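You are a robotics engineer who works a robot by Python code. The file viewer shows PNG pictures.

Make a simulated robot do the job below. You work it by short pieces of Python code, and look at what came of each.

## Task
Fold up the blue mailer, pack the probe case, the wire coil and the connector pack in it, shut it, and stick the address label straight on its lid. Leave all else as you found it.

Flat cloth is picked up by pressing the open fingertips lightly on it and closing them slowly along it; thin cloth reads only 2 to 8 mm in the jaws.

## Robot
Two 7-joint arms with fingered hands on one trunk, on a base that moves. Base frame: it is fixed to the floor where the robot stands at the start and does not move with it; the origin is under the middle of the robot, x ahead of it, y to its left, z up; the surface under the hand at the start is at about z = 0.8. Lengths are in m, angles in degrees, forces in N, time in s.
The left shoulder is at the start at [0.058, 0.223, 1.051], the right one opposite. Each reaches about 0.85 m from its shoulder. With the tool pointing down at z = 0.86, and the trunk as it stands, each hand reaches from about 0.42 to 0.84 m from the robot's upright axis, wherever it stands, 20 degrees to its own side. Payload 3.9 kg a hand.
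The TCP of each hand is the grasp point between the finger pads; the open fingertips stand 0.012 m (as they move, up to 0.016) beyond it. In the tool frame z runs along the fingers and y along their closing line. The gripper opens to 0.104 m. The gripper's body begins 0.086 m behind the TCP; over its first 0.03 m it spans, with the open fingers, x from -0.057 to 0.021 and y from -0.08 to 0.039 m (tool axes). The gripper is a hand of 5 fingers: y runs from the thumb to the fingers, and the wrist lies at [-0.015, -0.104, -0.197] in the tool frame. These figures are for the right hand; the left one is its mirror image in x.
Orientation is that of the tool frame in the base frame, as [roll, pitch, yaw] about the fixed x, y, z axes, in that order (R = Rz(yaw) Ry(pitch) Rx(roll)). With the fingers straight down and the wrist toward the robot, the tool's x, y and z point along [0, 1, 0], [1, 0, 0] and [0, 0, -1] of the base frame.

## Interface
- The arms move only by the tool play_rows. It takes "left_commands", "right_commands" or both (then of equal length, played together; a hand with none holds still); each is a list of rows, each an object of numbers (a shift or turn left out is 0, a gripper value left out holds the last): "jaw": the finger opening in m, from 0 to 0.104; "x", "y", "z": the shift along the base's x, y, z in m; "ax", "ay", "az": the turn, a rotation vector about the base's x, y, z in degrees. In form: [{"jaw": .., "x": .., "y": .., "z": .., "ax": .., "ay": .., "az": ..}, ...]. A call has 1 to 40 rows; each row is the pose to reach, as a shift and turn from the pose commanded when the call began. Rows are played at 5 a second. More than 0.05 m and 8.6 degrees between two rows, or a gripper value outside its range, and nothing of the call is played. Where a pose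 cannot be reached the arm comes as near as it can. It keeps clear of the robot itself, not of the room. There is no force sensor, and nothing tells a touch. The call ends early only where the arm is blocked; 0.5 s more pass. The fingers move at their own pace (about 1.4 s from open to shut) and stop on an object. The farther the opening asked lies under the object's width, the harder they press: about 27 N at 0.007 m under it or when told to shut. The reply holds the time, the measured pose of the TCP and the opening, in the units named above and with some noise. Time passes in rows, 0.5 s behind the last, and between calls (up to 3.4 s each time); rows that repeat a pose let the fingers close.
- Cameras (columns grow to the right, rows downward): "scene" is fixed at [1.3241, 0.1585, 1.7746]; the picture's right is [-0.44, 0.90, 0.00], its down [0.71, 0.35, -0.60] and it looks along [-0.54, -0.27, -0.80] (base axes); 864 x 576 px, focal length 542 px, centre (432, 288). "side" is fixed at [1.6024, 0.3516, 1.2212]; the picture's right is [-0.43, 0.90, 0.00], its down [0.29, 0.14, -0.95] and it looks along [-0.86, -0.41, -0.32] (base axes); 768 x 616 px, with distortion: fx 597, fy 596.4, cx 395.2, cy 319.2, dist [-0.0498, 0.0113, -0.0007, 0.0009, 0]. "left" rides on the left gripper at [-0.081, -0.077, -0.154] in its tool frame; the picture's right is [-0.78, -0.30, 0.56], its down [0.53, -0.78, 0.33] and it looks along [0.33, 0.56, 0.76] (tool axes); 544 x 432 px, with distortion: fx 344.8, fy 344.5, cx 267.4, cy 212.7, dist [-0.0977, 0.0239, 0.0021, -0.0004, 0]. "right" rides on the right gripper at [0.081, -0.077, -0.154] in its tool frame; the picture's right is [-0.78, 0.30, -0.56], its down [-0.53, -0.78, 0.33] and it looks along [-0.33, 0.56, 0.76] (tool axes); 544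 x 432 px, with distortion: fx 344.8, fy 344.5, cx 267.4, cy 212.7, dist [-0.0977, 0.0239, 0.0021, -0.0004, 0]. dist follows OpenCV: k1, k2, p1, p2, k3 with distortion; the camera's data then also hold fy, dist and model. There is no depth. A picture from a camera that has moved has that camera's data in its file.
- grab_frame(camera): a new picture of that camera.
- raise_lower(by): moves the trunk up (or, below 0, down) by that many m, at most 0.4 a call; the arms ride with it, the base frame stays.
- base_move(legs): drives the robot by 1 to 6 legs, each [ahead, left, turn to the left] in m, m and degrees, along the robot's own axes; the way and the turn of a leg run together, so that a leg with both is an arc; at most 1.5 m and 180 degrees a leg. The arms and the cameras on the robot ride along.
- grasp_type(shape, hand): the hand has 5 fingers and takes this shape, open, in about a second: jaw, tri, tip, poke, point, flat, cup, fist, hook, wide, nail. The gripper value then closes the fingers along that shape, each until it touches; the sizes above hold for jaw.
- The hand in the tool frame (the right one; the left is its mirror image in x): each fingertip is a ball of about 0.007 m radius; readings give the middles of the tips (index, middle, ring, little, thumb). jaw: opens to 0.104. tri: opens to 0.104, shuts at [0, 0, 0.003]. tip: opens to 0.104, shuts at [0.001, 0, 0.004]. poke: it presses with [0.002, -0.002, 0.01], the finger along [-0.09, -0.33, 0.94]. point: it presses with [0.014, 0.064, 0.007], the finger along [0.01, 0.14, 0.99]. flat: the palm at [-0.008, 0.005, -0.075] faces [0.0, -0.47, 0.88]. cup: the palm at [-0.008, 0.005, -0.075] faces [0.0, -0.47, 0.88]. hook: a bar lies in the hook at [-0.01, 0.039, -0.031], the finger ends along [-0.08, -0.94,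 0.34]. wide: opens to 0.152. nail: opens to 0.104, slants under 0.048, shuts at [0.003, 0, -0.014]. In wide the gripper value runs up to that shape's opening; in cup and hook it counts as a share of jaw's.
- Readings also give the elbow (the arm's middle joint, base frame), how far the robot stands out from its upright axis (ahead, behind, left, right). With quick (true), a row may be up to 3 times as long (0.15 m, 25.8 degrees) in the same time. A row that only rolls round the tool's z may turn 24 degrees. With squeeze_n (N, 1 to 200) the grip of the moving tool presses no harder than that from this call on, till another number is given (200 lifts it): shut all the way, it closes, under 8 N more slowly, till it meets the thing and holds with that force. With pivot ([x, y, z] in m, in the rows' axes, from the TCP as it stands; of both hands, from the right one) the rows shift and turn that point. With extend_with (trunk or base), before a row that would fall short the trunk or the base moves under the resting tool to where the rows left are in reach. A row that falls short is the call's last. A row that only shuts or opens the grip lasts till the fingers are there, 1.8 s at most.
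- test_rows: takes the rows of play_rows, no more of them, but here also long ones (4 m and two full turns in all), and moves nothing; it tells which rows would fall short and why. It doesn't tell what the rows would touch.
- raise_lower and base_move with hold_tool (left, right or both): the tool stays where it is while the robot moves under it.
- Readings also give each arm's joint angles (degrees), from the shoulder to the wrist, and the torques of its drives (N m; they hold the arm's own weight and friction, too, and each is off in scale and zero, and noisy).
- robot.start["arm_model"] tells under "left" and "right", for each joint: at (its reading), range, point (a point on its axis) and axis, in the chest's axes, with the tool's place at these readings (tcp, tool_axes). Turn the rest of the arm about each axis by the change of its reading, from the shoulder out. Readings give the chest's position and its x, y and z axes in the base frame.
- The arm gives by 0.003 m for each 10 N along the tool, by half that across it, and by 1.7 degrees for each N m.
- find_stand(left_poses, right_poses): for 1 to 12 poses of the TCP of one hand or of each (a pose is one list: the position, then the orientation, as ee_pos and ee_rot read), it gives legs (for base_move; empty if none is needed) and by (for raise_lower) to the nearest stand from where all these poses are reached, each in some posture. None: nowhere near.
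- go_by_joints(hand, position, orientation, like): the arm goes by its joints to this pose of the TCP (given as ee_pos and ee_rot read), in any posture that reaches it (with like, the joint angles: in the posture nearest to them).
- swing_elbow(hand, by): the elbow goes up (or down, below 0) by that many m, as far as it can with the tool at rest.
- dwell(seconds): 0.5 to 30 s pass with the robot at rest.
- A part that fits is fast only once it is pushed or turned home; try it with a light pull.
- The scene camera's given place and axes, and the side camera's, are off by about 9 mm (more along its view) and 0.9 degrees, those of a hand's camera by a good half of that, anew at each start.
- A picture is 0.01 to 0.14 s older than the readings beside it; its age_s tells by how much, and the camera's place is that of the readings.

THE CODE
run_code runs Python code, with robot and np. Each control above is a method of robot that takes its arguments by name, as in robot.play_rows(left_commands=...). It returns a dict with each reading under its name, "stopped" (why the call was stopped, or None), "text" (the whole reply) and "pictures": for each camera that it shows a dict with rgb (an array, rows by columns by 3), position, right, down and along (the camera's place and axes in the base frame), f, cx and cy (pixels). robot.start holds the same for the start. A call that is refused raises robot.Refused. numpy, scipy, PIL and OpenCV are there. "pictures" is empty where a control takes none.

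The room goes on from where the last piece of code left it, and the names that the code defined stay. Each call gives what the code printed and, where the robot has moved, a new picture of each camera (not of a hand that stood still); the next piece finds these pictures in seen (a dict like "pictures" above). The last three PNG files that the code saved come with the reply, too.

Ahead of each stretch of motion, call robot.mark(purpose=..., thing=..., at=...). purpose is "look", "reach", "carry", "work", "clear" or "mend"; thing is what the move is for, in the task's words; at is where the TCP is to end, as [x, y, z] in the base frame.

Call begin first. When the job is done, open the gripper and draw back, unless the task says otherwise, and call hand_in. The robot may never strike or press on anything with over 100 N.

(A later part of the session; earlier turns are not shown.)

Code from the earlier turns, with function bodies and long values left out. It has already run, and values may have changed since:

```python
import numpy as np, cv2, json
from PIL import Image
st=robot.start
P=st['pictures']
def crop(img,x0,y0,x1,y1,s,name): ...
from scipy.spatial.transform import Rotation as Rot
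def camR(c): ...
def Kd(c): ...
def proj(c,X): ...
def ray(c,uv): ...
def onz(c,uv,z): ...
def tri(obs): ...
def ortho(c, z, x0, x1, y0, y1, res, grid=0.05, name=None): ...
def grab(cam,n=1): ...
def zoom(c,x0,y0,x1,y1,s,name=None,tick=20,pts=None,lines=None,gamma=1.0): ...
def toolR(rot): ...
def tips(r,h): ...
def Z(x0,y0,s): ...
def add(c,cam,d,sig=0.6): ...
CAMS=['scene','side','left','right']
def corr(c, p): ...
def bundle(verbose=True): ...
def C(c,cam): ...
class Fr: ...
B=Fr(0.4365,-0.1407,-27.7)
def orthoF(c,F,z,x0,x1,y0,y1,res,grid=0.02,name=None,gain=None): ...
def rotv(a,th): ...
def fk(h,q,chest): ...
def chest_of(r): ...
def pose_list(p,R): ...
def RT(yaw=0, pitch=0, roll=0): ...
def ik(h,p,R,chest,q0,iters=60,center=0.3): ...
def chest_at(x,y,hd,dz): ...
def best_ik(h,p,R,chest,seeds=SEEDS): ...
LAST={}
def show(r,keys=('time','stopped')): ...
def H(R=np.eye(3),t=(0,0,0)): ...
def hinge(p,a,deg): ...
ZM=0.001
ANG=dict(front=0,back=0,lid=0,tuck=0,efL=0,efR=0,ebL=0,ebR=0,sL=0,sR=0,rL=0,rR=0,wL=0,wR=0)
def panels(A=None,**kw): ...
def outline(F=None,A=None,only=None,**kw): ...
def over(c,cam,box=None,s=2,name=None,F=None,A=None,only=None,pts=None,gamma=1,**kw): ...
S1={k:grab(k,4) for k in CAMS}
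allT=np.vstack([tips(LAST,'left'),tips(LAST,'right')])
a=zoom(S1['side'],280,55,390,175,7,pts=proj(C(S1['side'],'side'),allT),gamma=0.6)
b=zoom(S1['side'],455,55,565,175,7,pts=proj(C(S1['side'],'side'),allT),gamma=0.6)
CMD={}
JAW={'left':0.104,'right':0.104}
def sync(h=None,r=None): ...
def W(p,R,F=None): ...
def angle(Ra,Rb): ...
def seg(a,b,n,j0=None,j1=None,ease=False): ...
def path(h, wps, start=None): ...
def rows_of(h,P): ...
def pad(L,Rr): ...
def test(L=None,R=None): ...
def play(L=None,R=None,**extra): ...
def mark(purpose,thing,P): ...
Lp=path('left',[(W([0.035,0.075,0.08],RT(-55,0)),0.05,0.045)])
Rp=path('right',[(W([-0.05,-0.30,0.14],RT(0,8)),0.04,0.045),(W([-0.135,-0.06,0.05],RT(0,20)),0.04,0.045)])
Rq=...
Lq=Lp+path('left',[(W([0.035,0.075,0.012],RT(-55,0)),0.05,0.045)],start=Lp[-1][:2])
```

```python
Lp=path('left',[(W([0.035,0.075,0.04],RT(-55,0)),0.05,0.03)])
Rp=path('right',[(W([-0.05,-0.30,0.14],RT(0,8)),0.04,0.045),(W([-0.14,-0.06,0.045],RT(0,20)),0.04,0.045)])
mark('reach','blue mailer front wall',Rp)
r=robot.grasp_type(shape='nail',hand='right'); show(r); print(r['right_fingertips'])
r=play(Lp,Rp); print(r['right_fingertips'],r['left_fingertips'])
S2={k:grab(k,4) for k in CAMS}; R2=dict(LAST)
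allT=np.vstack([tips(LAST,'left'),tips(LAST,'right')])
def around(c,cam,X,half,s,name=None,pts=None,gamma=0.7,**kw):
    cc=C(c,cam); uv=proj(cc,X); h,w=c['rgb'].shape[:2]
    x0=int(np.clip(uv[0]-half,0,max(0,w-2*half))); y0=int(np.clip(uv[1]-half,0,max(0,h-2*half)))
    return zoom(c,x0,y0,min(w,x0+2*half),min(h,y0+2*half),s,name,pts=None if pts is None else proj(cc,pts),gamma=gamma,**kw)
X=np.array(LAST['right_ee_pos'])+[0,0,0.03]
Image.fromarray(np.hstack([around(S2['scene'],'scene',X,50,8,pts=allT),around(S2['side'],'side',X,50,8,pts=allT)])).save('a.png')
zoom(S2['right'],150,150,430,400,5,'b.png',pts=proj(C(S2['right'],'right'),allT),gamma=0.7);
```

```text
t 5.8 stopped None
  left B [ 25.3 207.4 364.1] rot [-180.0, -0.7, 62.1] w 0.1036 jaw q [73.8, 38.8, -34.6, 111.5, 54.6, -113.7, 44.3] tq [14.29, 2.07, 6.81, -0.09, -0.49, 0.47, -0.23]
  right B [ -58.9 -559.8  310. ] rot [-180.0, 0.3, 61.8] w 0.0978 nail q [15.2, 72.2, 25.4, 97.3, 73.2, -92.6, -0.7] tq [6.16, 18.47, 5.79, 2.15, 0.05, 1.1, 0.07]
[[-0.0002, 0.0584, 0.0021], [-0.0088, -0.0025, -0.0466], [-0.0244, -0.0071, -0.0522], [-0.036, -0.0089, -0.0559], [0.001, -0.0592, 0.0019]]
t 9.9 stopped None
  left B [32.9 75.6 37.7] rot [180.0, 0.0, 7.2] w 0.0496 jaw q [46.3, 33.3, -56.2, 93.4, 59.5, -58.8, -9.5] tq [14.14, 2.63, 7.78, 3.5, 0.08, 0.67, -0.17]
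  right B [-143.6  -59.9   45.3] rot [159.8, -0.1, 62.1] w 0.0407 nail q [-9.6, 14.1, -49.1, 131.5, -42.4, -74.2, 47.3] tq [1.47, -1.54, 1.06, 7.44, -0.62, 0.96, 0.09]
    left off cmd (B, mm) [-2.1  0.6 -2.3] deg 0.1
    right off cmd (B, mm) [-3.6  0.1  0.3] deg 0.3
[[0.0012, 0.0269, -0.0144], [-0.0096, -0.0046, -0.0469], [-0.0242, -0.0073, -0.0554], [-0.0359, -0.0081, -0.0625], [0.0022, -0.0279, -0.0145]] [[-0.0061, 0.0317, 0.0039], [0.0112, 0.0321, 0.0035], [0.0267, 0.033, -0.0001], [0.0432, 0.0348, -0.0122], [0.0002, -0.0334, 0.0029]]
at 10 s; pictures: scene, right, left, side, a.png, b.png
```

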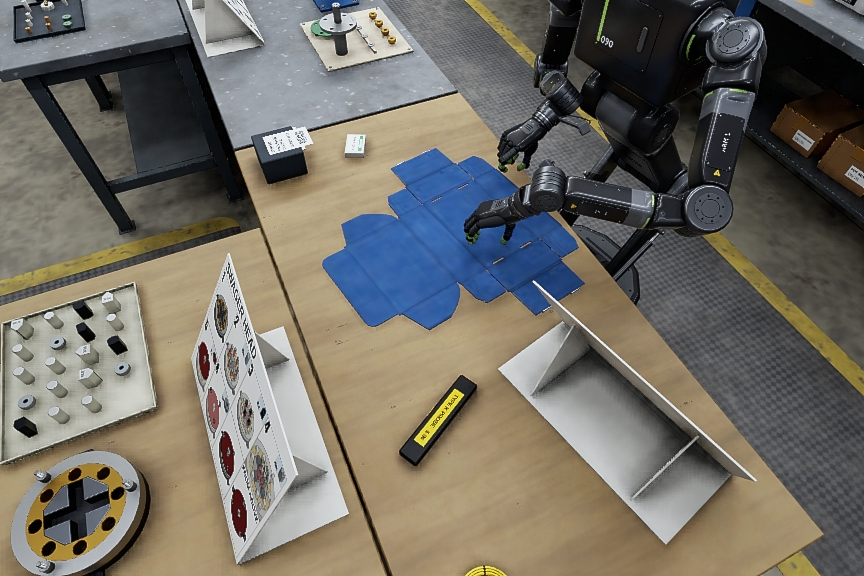

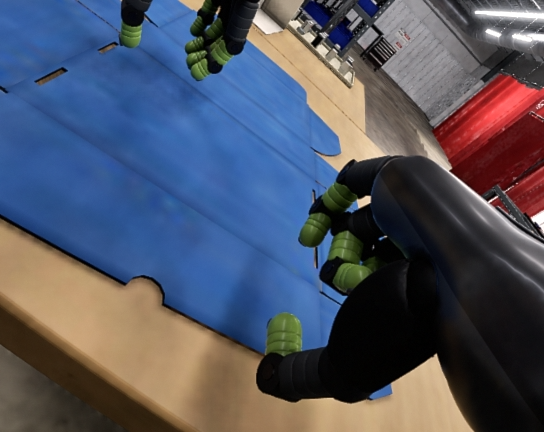

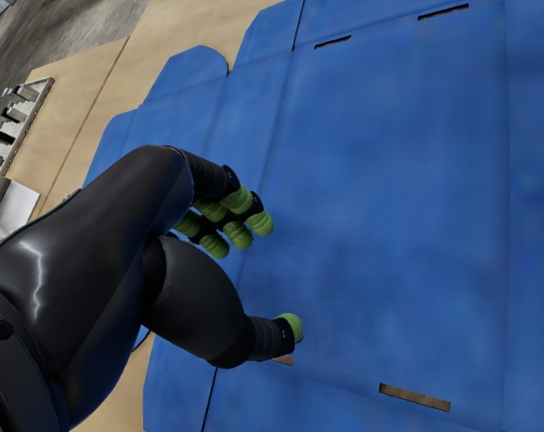

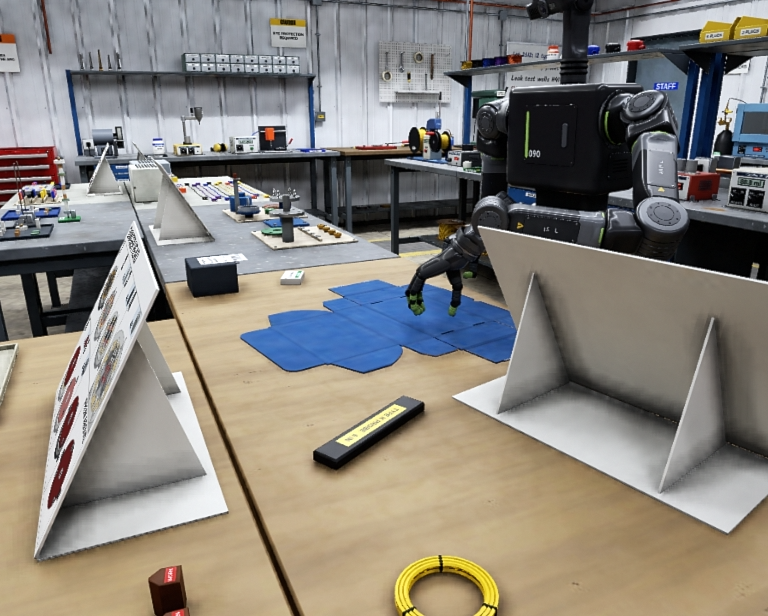

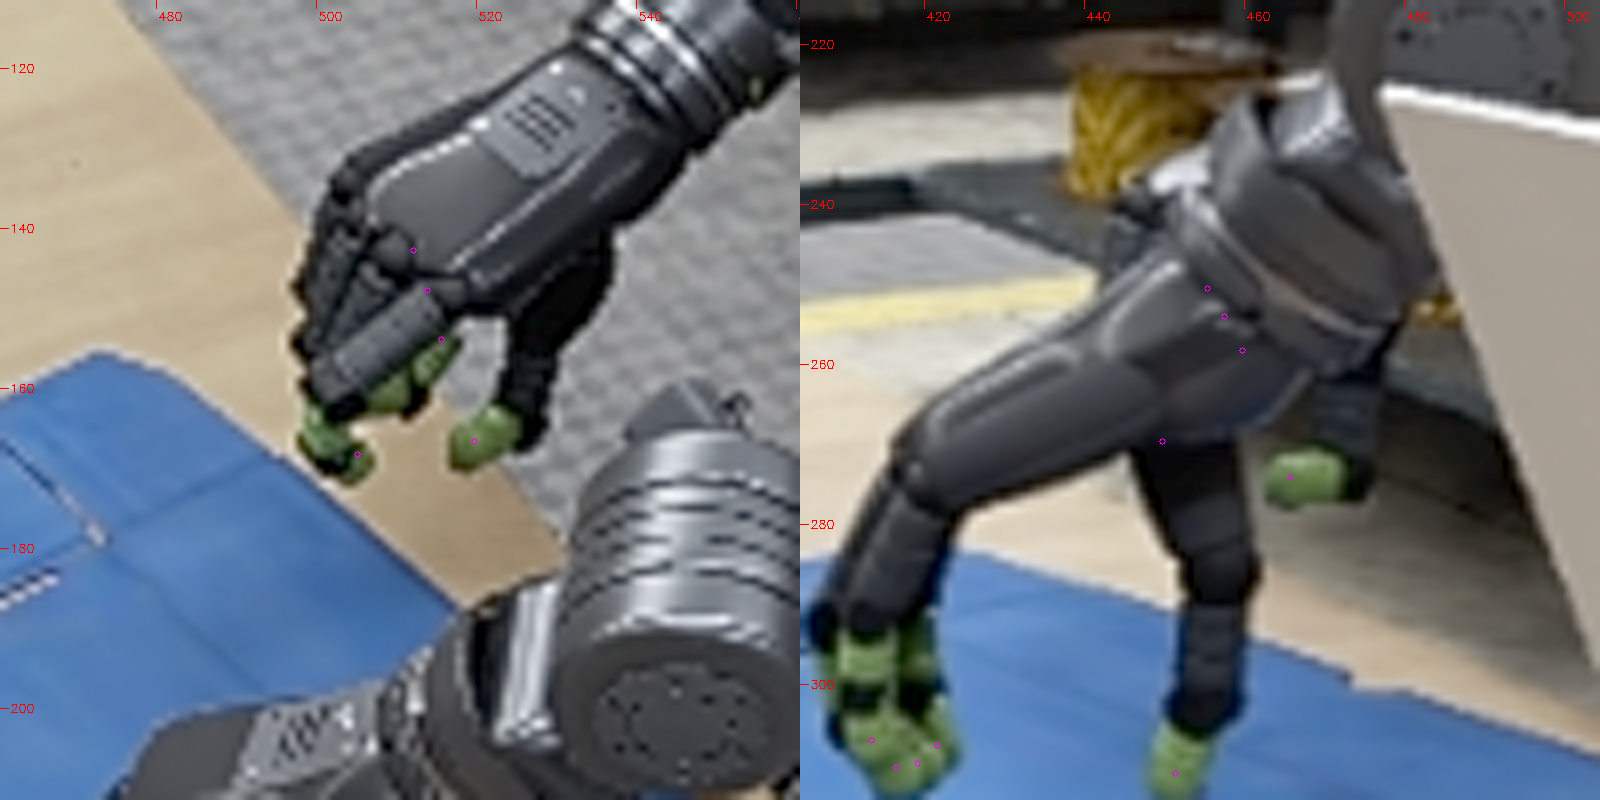

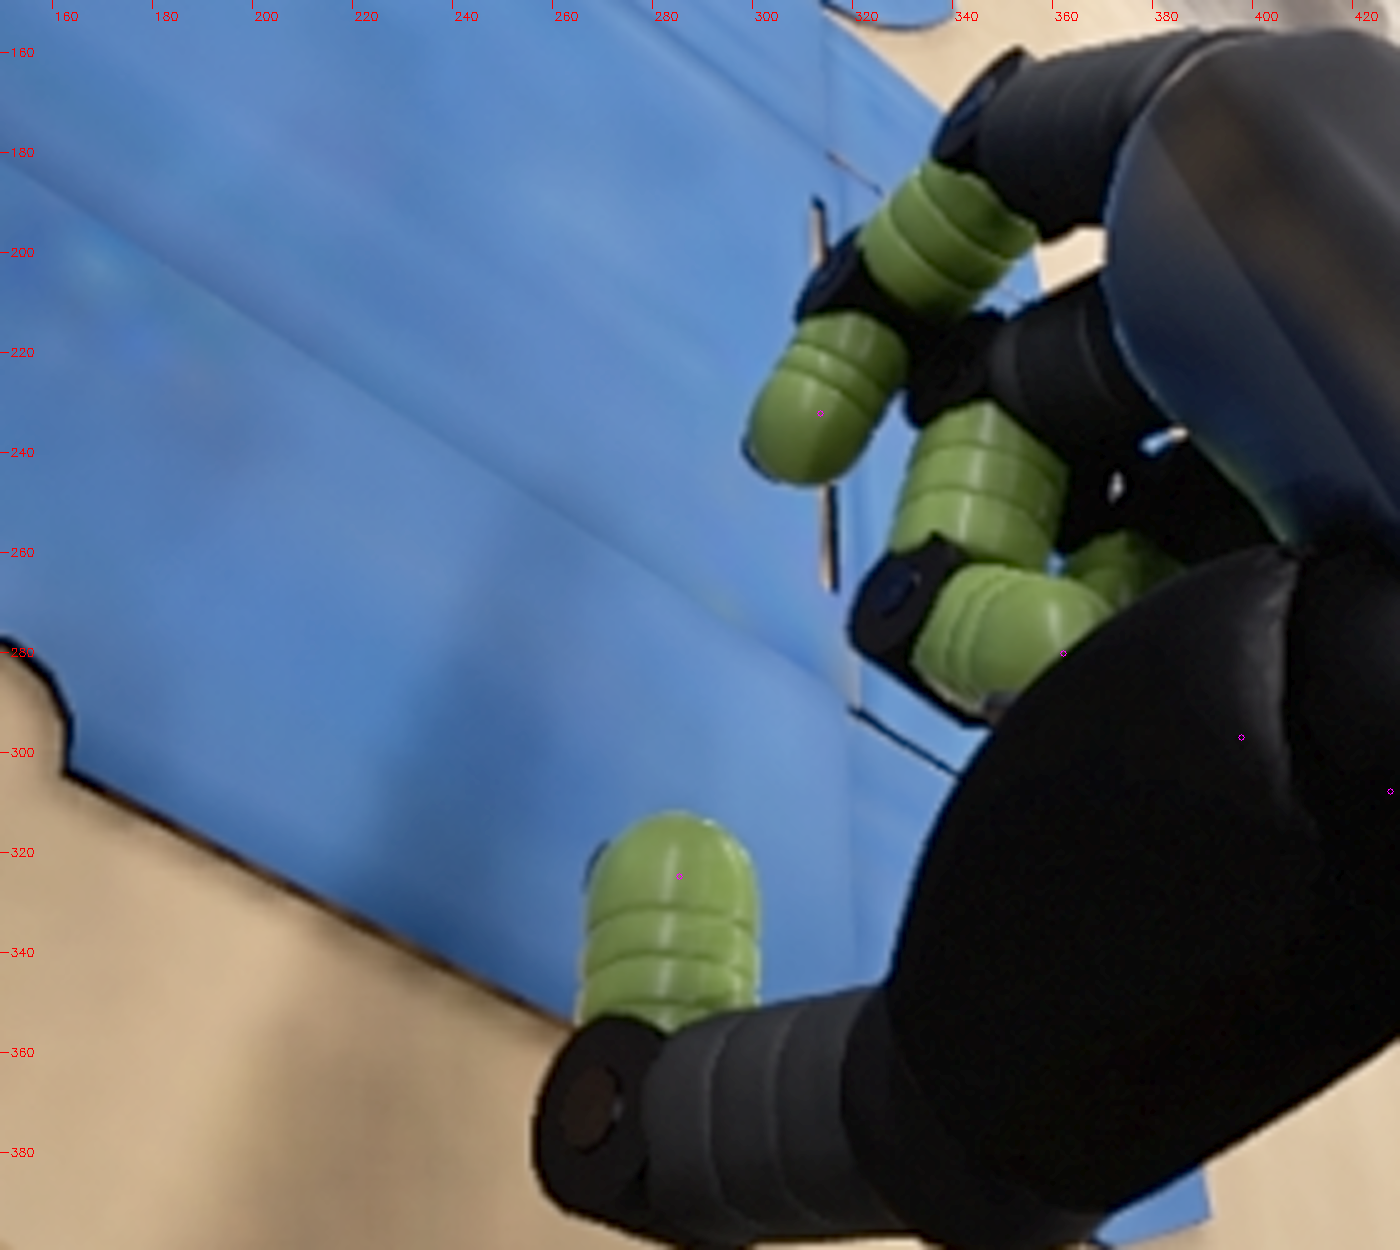

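```python
def tool_from_cam(c,h):
    # tool pose from a hand camera's given pose (fixed mount)
    c0=P[h]; R0=toolR(st[h+'_ee_rot']); p0=np.array(st[h+'_ee_pos'])
    Rm=R0.T@camR(c0).T; tm=R0.T@(np.array(c0['position'])-p0)
    return Rm,tm
for h in('left','right'):
    Rm,tm=tool_from_cam(None,h); c=S2[h]; Rt=camR(c).T@Rm.T; pt=np.array(c['position'])-Rt@tm
    print(h,tm,B.l(pt),B.l(LAST[h+'_ee_pos']),c['position'],seen[h]['position'])
def totool(X,r,h): return (X-np.array(r[h+'_ee_pos']))@toolR(r[h+'_ee_rot'])
cs={k:C(S2[k],k) for k in CAMS}
for n,ob in dict(thIP=[('right',(276,374)),('scene',(526,165)),('side',(472.5,274))],
                 thTip=[('right',(284.5,329)),('scene',(519.5,167)),('side',(466,274.5))],
                 thMCP=[('right',(325,370)),('scene',(527.5,154.5)),('side',(473.5,258))],
                 ixDIP=[('right',(319,208)),('scene',(502,168.5))],
                 ixTip=[('right',(311.5,234.5)),('scene',(505,169))],
                 ixPIP=[('right',(349,177)),('scene',(502,160))]).items():
    X,e=tri([(cs[k],uv) for k,uv in ob]); print(n,np.round(totool(X,R2,'right')*1000,1),e)
zoom(S2['scene'],490,130,545,180,20,'a.png',gamma=0.6,tick=5);
zoom(S2['side'],440,245,490,295,20,'b.png',gamma=0.6,tick=5);
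zoom(S1['right'],220,350,320,430,12,'c.png',gamma=0.6,tick=10);
```

```text
left [-0.08195084 -0.07698355 -0.15571051] [0.03421205 0.07577505 0.03750506] [0.03294496 0.07557565 0.0377    ] [ 0.4112 -0.0232  0.9932] [ 0.4112 -0.0232  0.9932]
right [ 0.08023777 -0.07616573 -0.15268101] [-0.14555022 -0.05907414  0.04505665] [-0.14360435 -0.05992062  0.0453    ] [0.2078 0.0037 0.9619] [0.2078 0.0037 0.9619]
thIP [  2.3 -50.2 -18.4] [array([ 0.4, -1.4]), array([ 0.1, -0.4]), array([0.1, 0.4])]
thTip [  1.3 -29.2 -13.3] [array([ 0.1, -0.6]), array([ 0.2, -0.2]), array([-0.2,  0.2])]
thMCP [ -1.  -44.  -50.6] [array([12.3, -8.9]), array([ 1.2, -1.2]), array([0.3, 3. ])]
ixDIP [  3.4  41.8 -16.8] [array([ 0.2, -0. ]), array([0. , 0.1])]
ixTip [  1.   26.2 -12.4] [array([-0.3, -0. ]), array([-0., -0.])]
ixPIP [  3.1  53.5 -40.2] [array([3.6, 0.1]), array([0.2, 0.8])]
at 10 s; pictures: a.png, b.png, c.png
```

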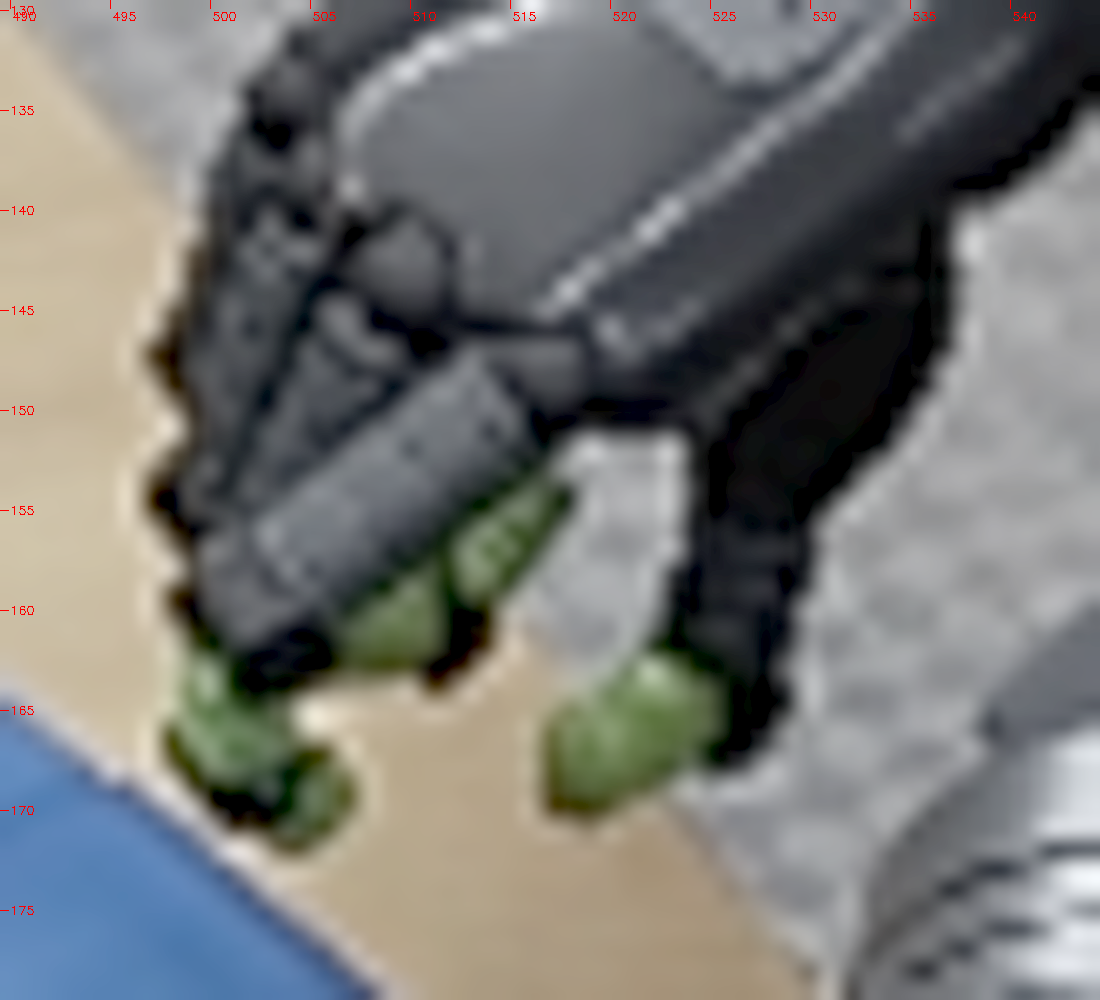

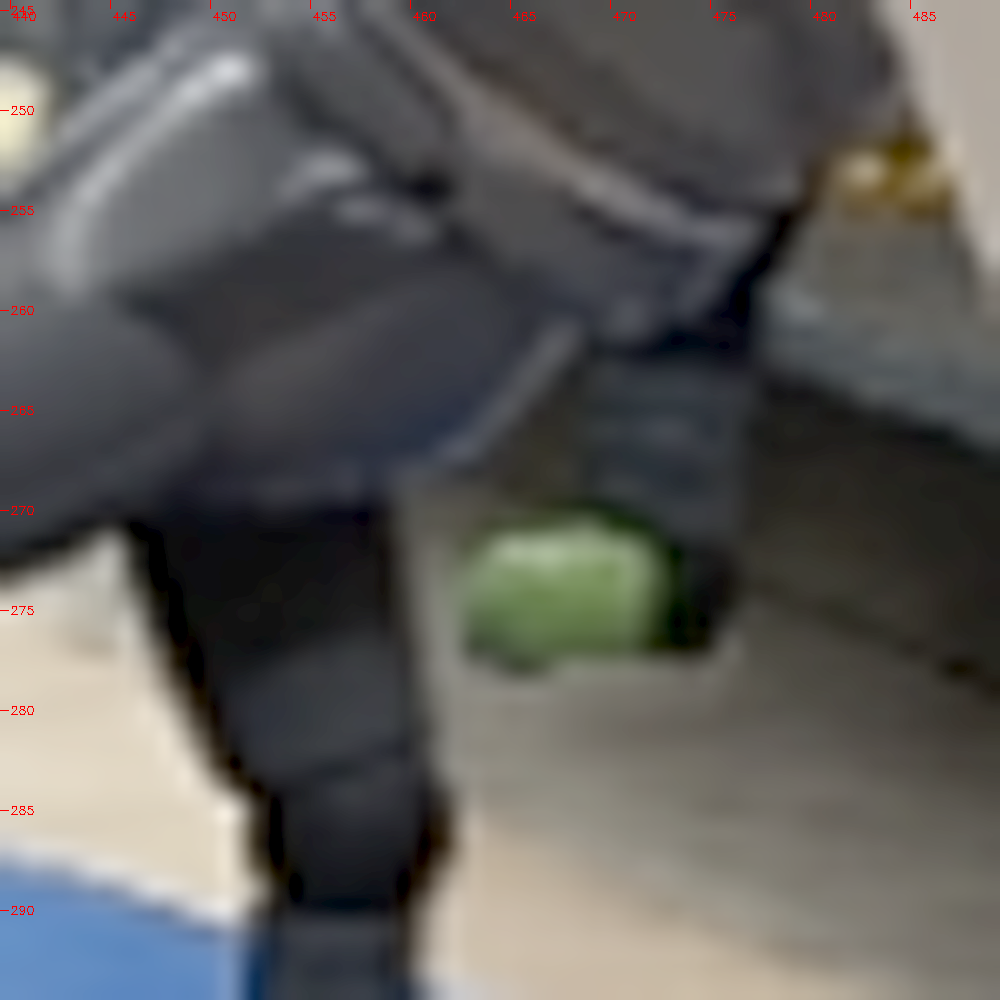

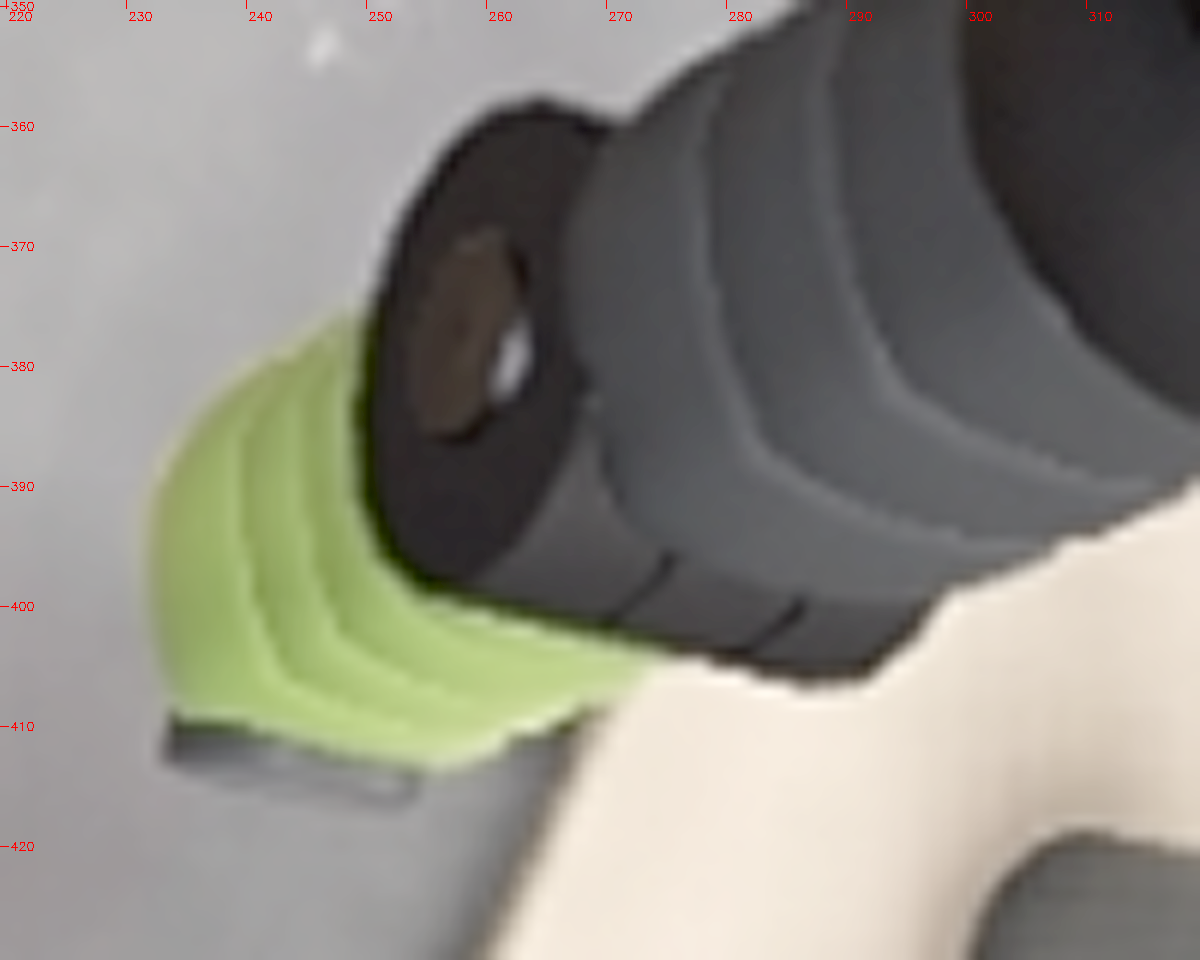

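```python
sync()
def at(pt_tool,target,R,F=None):
    # pose with the tool point at target (frame F)
    return W(np.array(target)-R@np.array(pt_tool),R,F)
TH_N=np.array([0.0022,-0.0279,-0.0145]); IX_N=np.array([0.0012,0.0269,-0.0144])
Rr=RT(0,4)
Rp=path('right',[(at(TH_N,[-0.174,-0.06,0.016],Rr),None,0.015,6),(at(TH_N,[-0.172,-0.06,0.008],Rr),None,0.004)])
Lp=path('left',[(W([0.035,0.075,0.018],RT(-55,0)),None,0.01),(W([0.035,0.075,0.010],RT(-55,0)),None,0.003)])
mark('reach','blue mailer front wall',Rp)
r=play(Lp,Rp)
def ftips(r=None):
    r=r or LAST
    for h in('left','right'):
        t=B.l(tips(r,h))*1000
        print(' ',h,'tips B: ix',np.round(t[0],1),'mid',np.round(t[1],1),'th',np.round(t[4],1),'tool ix/th',r[h+'_fingertips'][0],r[h+'_fingertips'][4])
ftips()
zoom(grab('right',2),150,150,430,400,4,'a.png',gamma=0.7);
```

```text
t 11.3 stopped None
  left B [35.5 75.1 15.4] rot [179.9, 0.0, 7.2] w 0.0496 jaw q [44.6, 32.3, -56.8, 90.5, 58.8, -55.9, -11.4] tq [11.25, 1.8, 5.09, 2.26, 0.16, 0.1, -0.27]
  right B [-143.2  -60.3   -5.5] rot [175.7, -0.2, 62.3] w 0.0407 nail q [-4.6, 11.2, -43.6, 125.1, -24.8, -82.4, 41.7] tq [3.48, -1.67, 1.21, 7.59, -0.42, 0.76, 0.01]
    left off cmd (B, mm) [0.5 0.1 5.4] deg 0.1
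    right off cmd (B, mm) [-0.   1.9 -1. ] deg 0.4
  left tips B: ix [47.9 46.2 11.2] mid [63.1 55.2 12. ] th [ 16.6 102.6  12.4] tool ix/th [-0.0064, 0.0308, 0.0043] [0.0002, -0.0334, 0.0029]
  right tips B: ix [-117.5  -59.1   10.9] mid [-151.3  -70.    40.9] th [-172.1  -58.1    6.9] tool ix/th [0.0012, 0.0269, -0.0144] [0.0022, -0.0279, -0.0145]
at 11 s; pictures: scene, right, left, side, a.png
```

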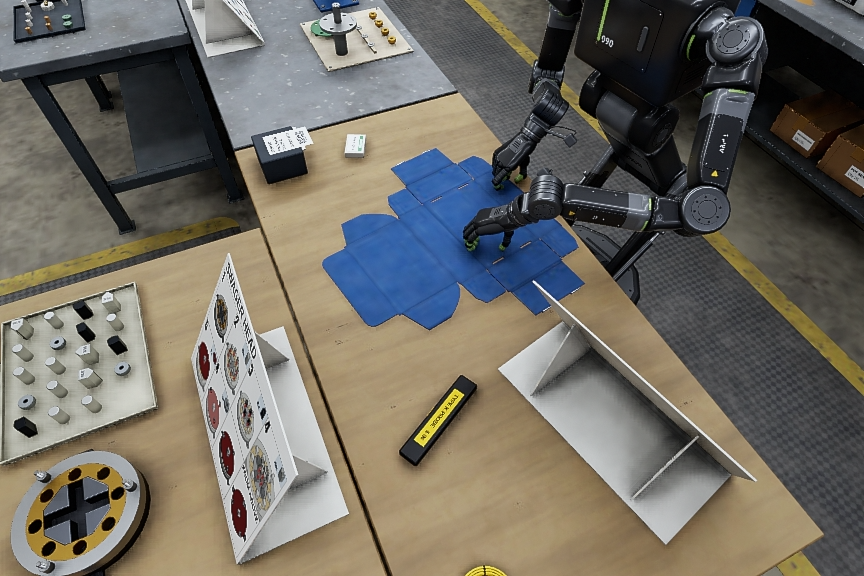

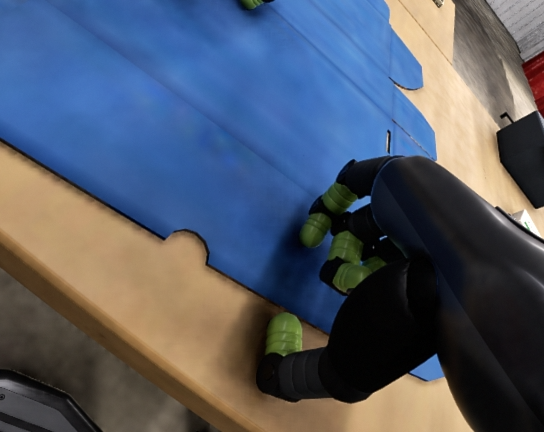

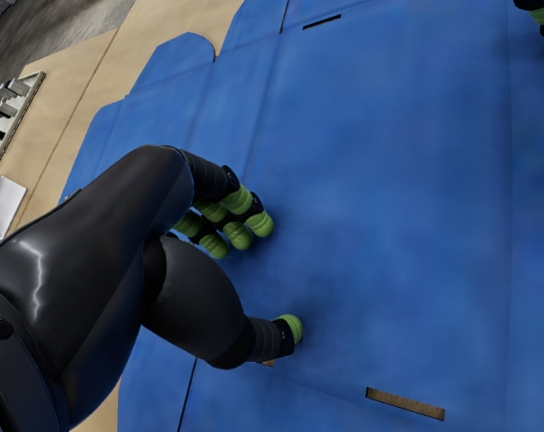

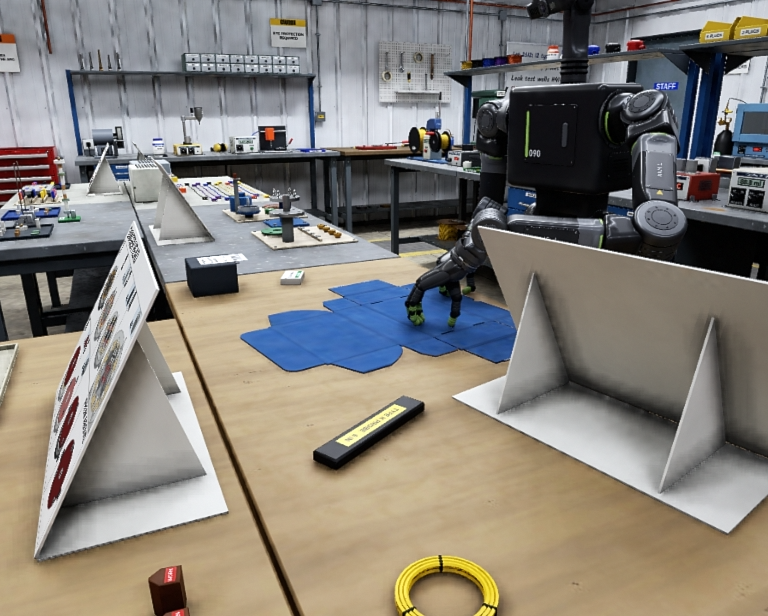

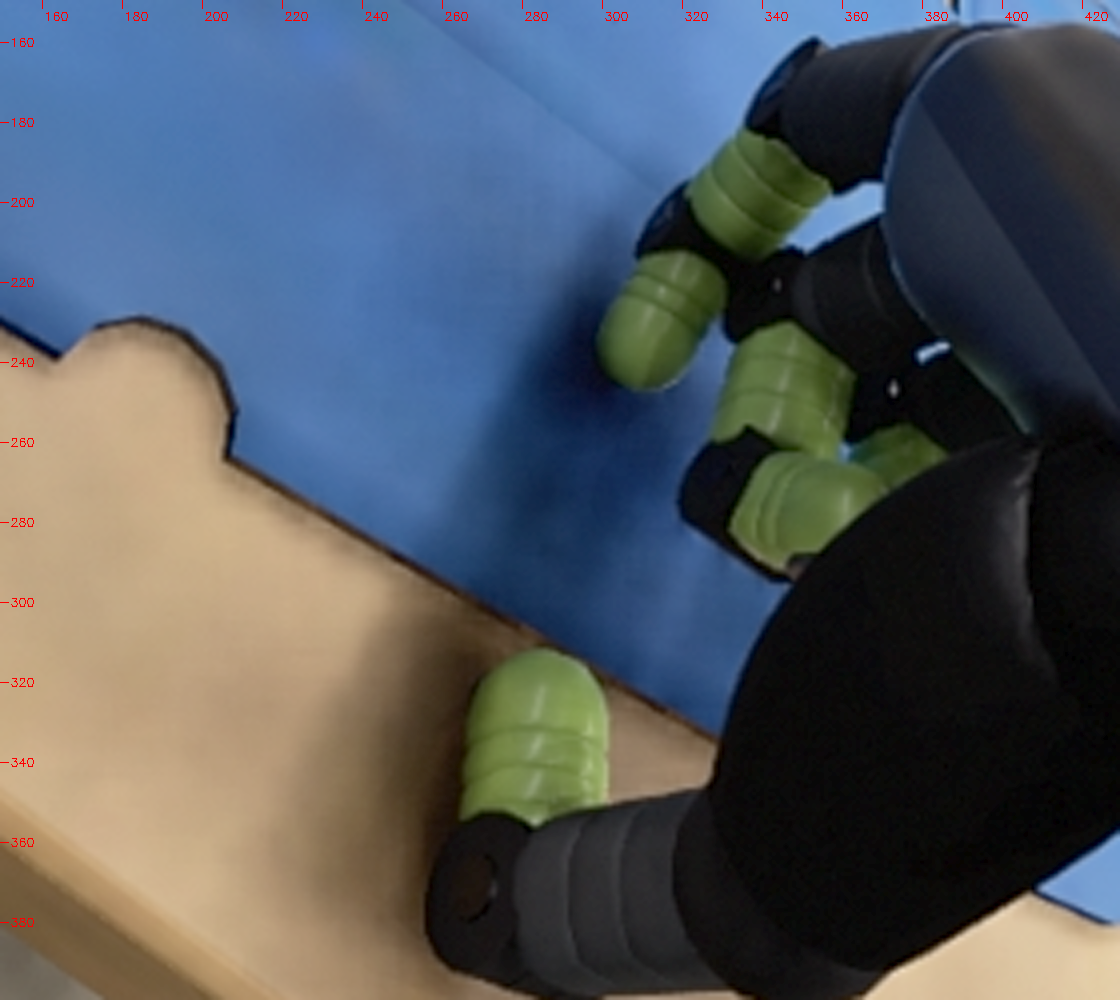

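```python
S3={k:grab(k,4) for k in CAMS}; R3=dict(LAST)
SLOT=[np.array([(a,s*b,2) for a,b in [(u0,121),(u1,121),(u1,127),(u0,127),(u0,121)]])/1000 for s in(1,-1) for u0,u1 in((26,60),(-60,-26))]
ZM=0.002
def over2(c,cam,s=3,name=None,box=None):
    cc=C(c,cam); h,w=c['rgb'].shape[:2]; L=[]
    for l in outline()+[B.w(x) for x in SLOT]:
        uv=proj(cc,l); d=(l-cc['position'])@camR(cc).T
        uv[np.hypot(d[:,0],d[:,1])>1.5*d[:,2]]=-1e4; L.append(uv)
    return zoom(c,*(box or (0,0,w,h)),s,name,lines=L)
over2(S3['right'],'right',3,'a.png'); over2(S3['left'],'left',3,'b.png'); over2(S2['right'],'right',3,'c.png');
ZM=0.001
```

```text
at 11 s; pictures: a.png, b.png, c.png
```

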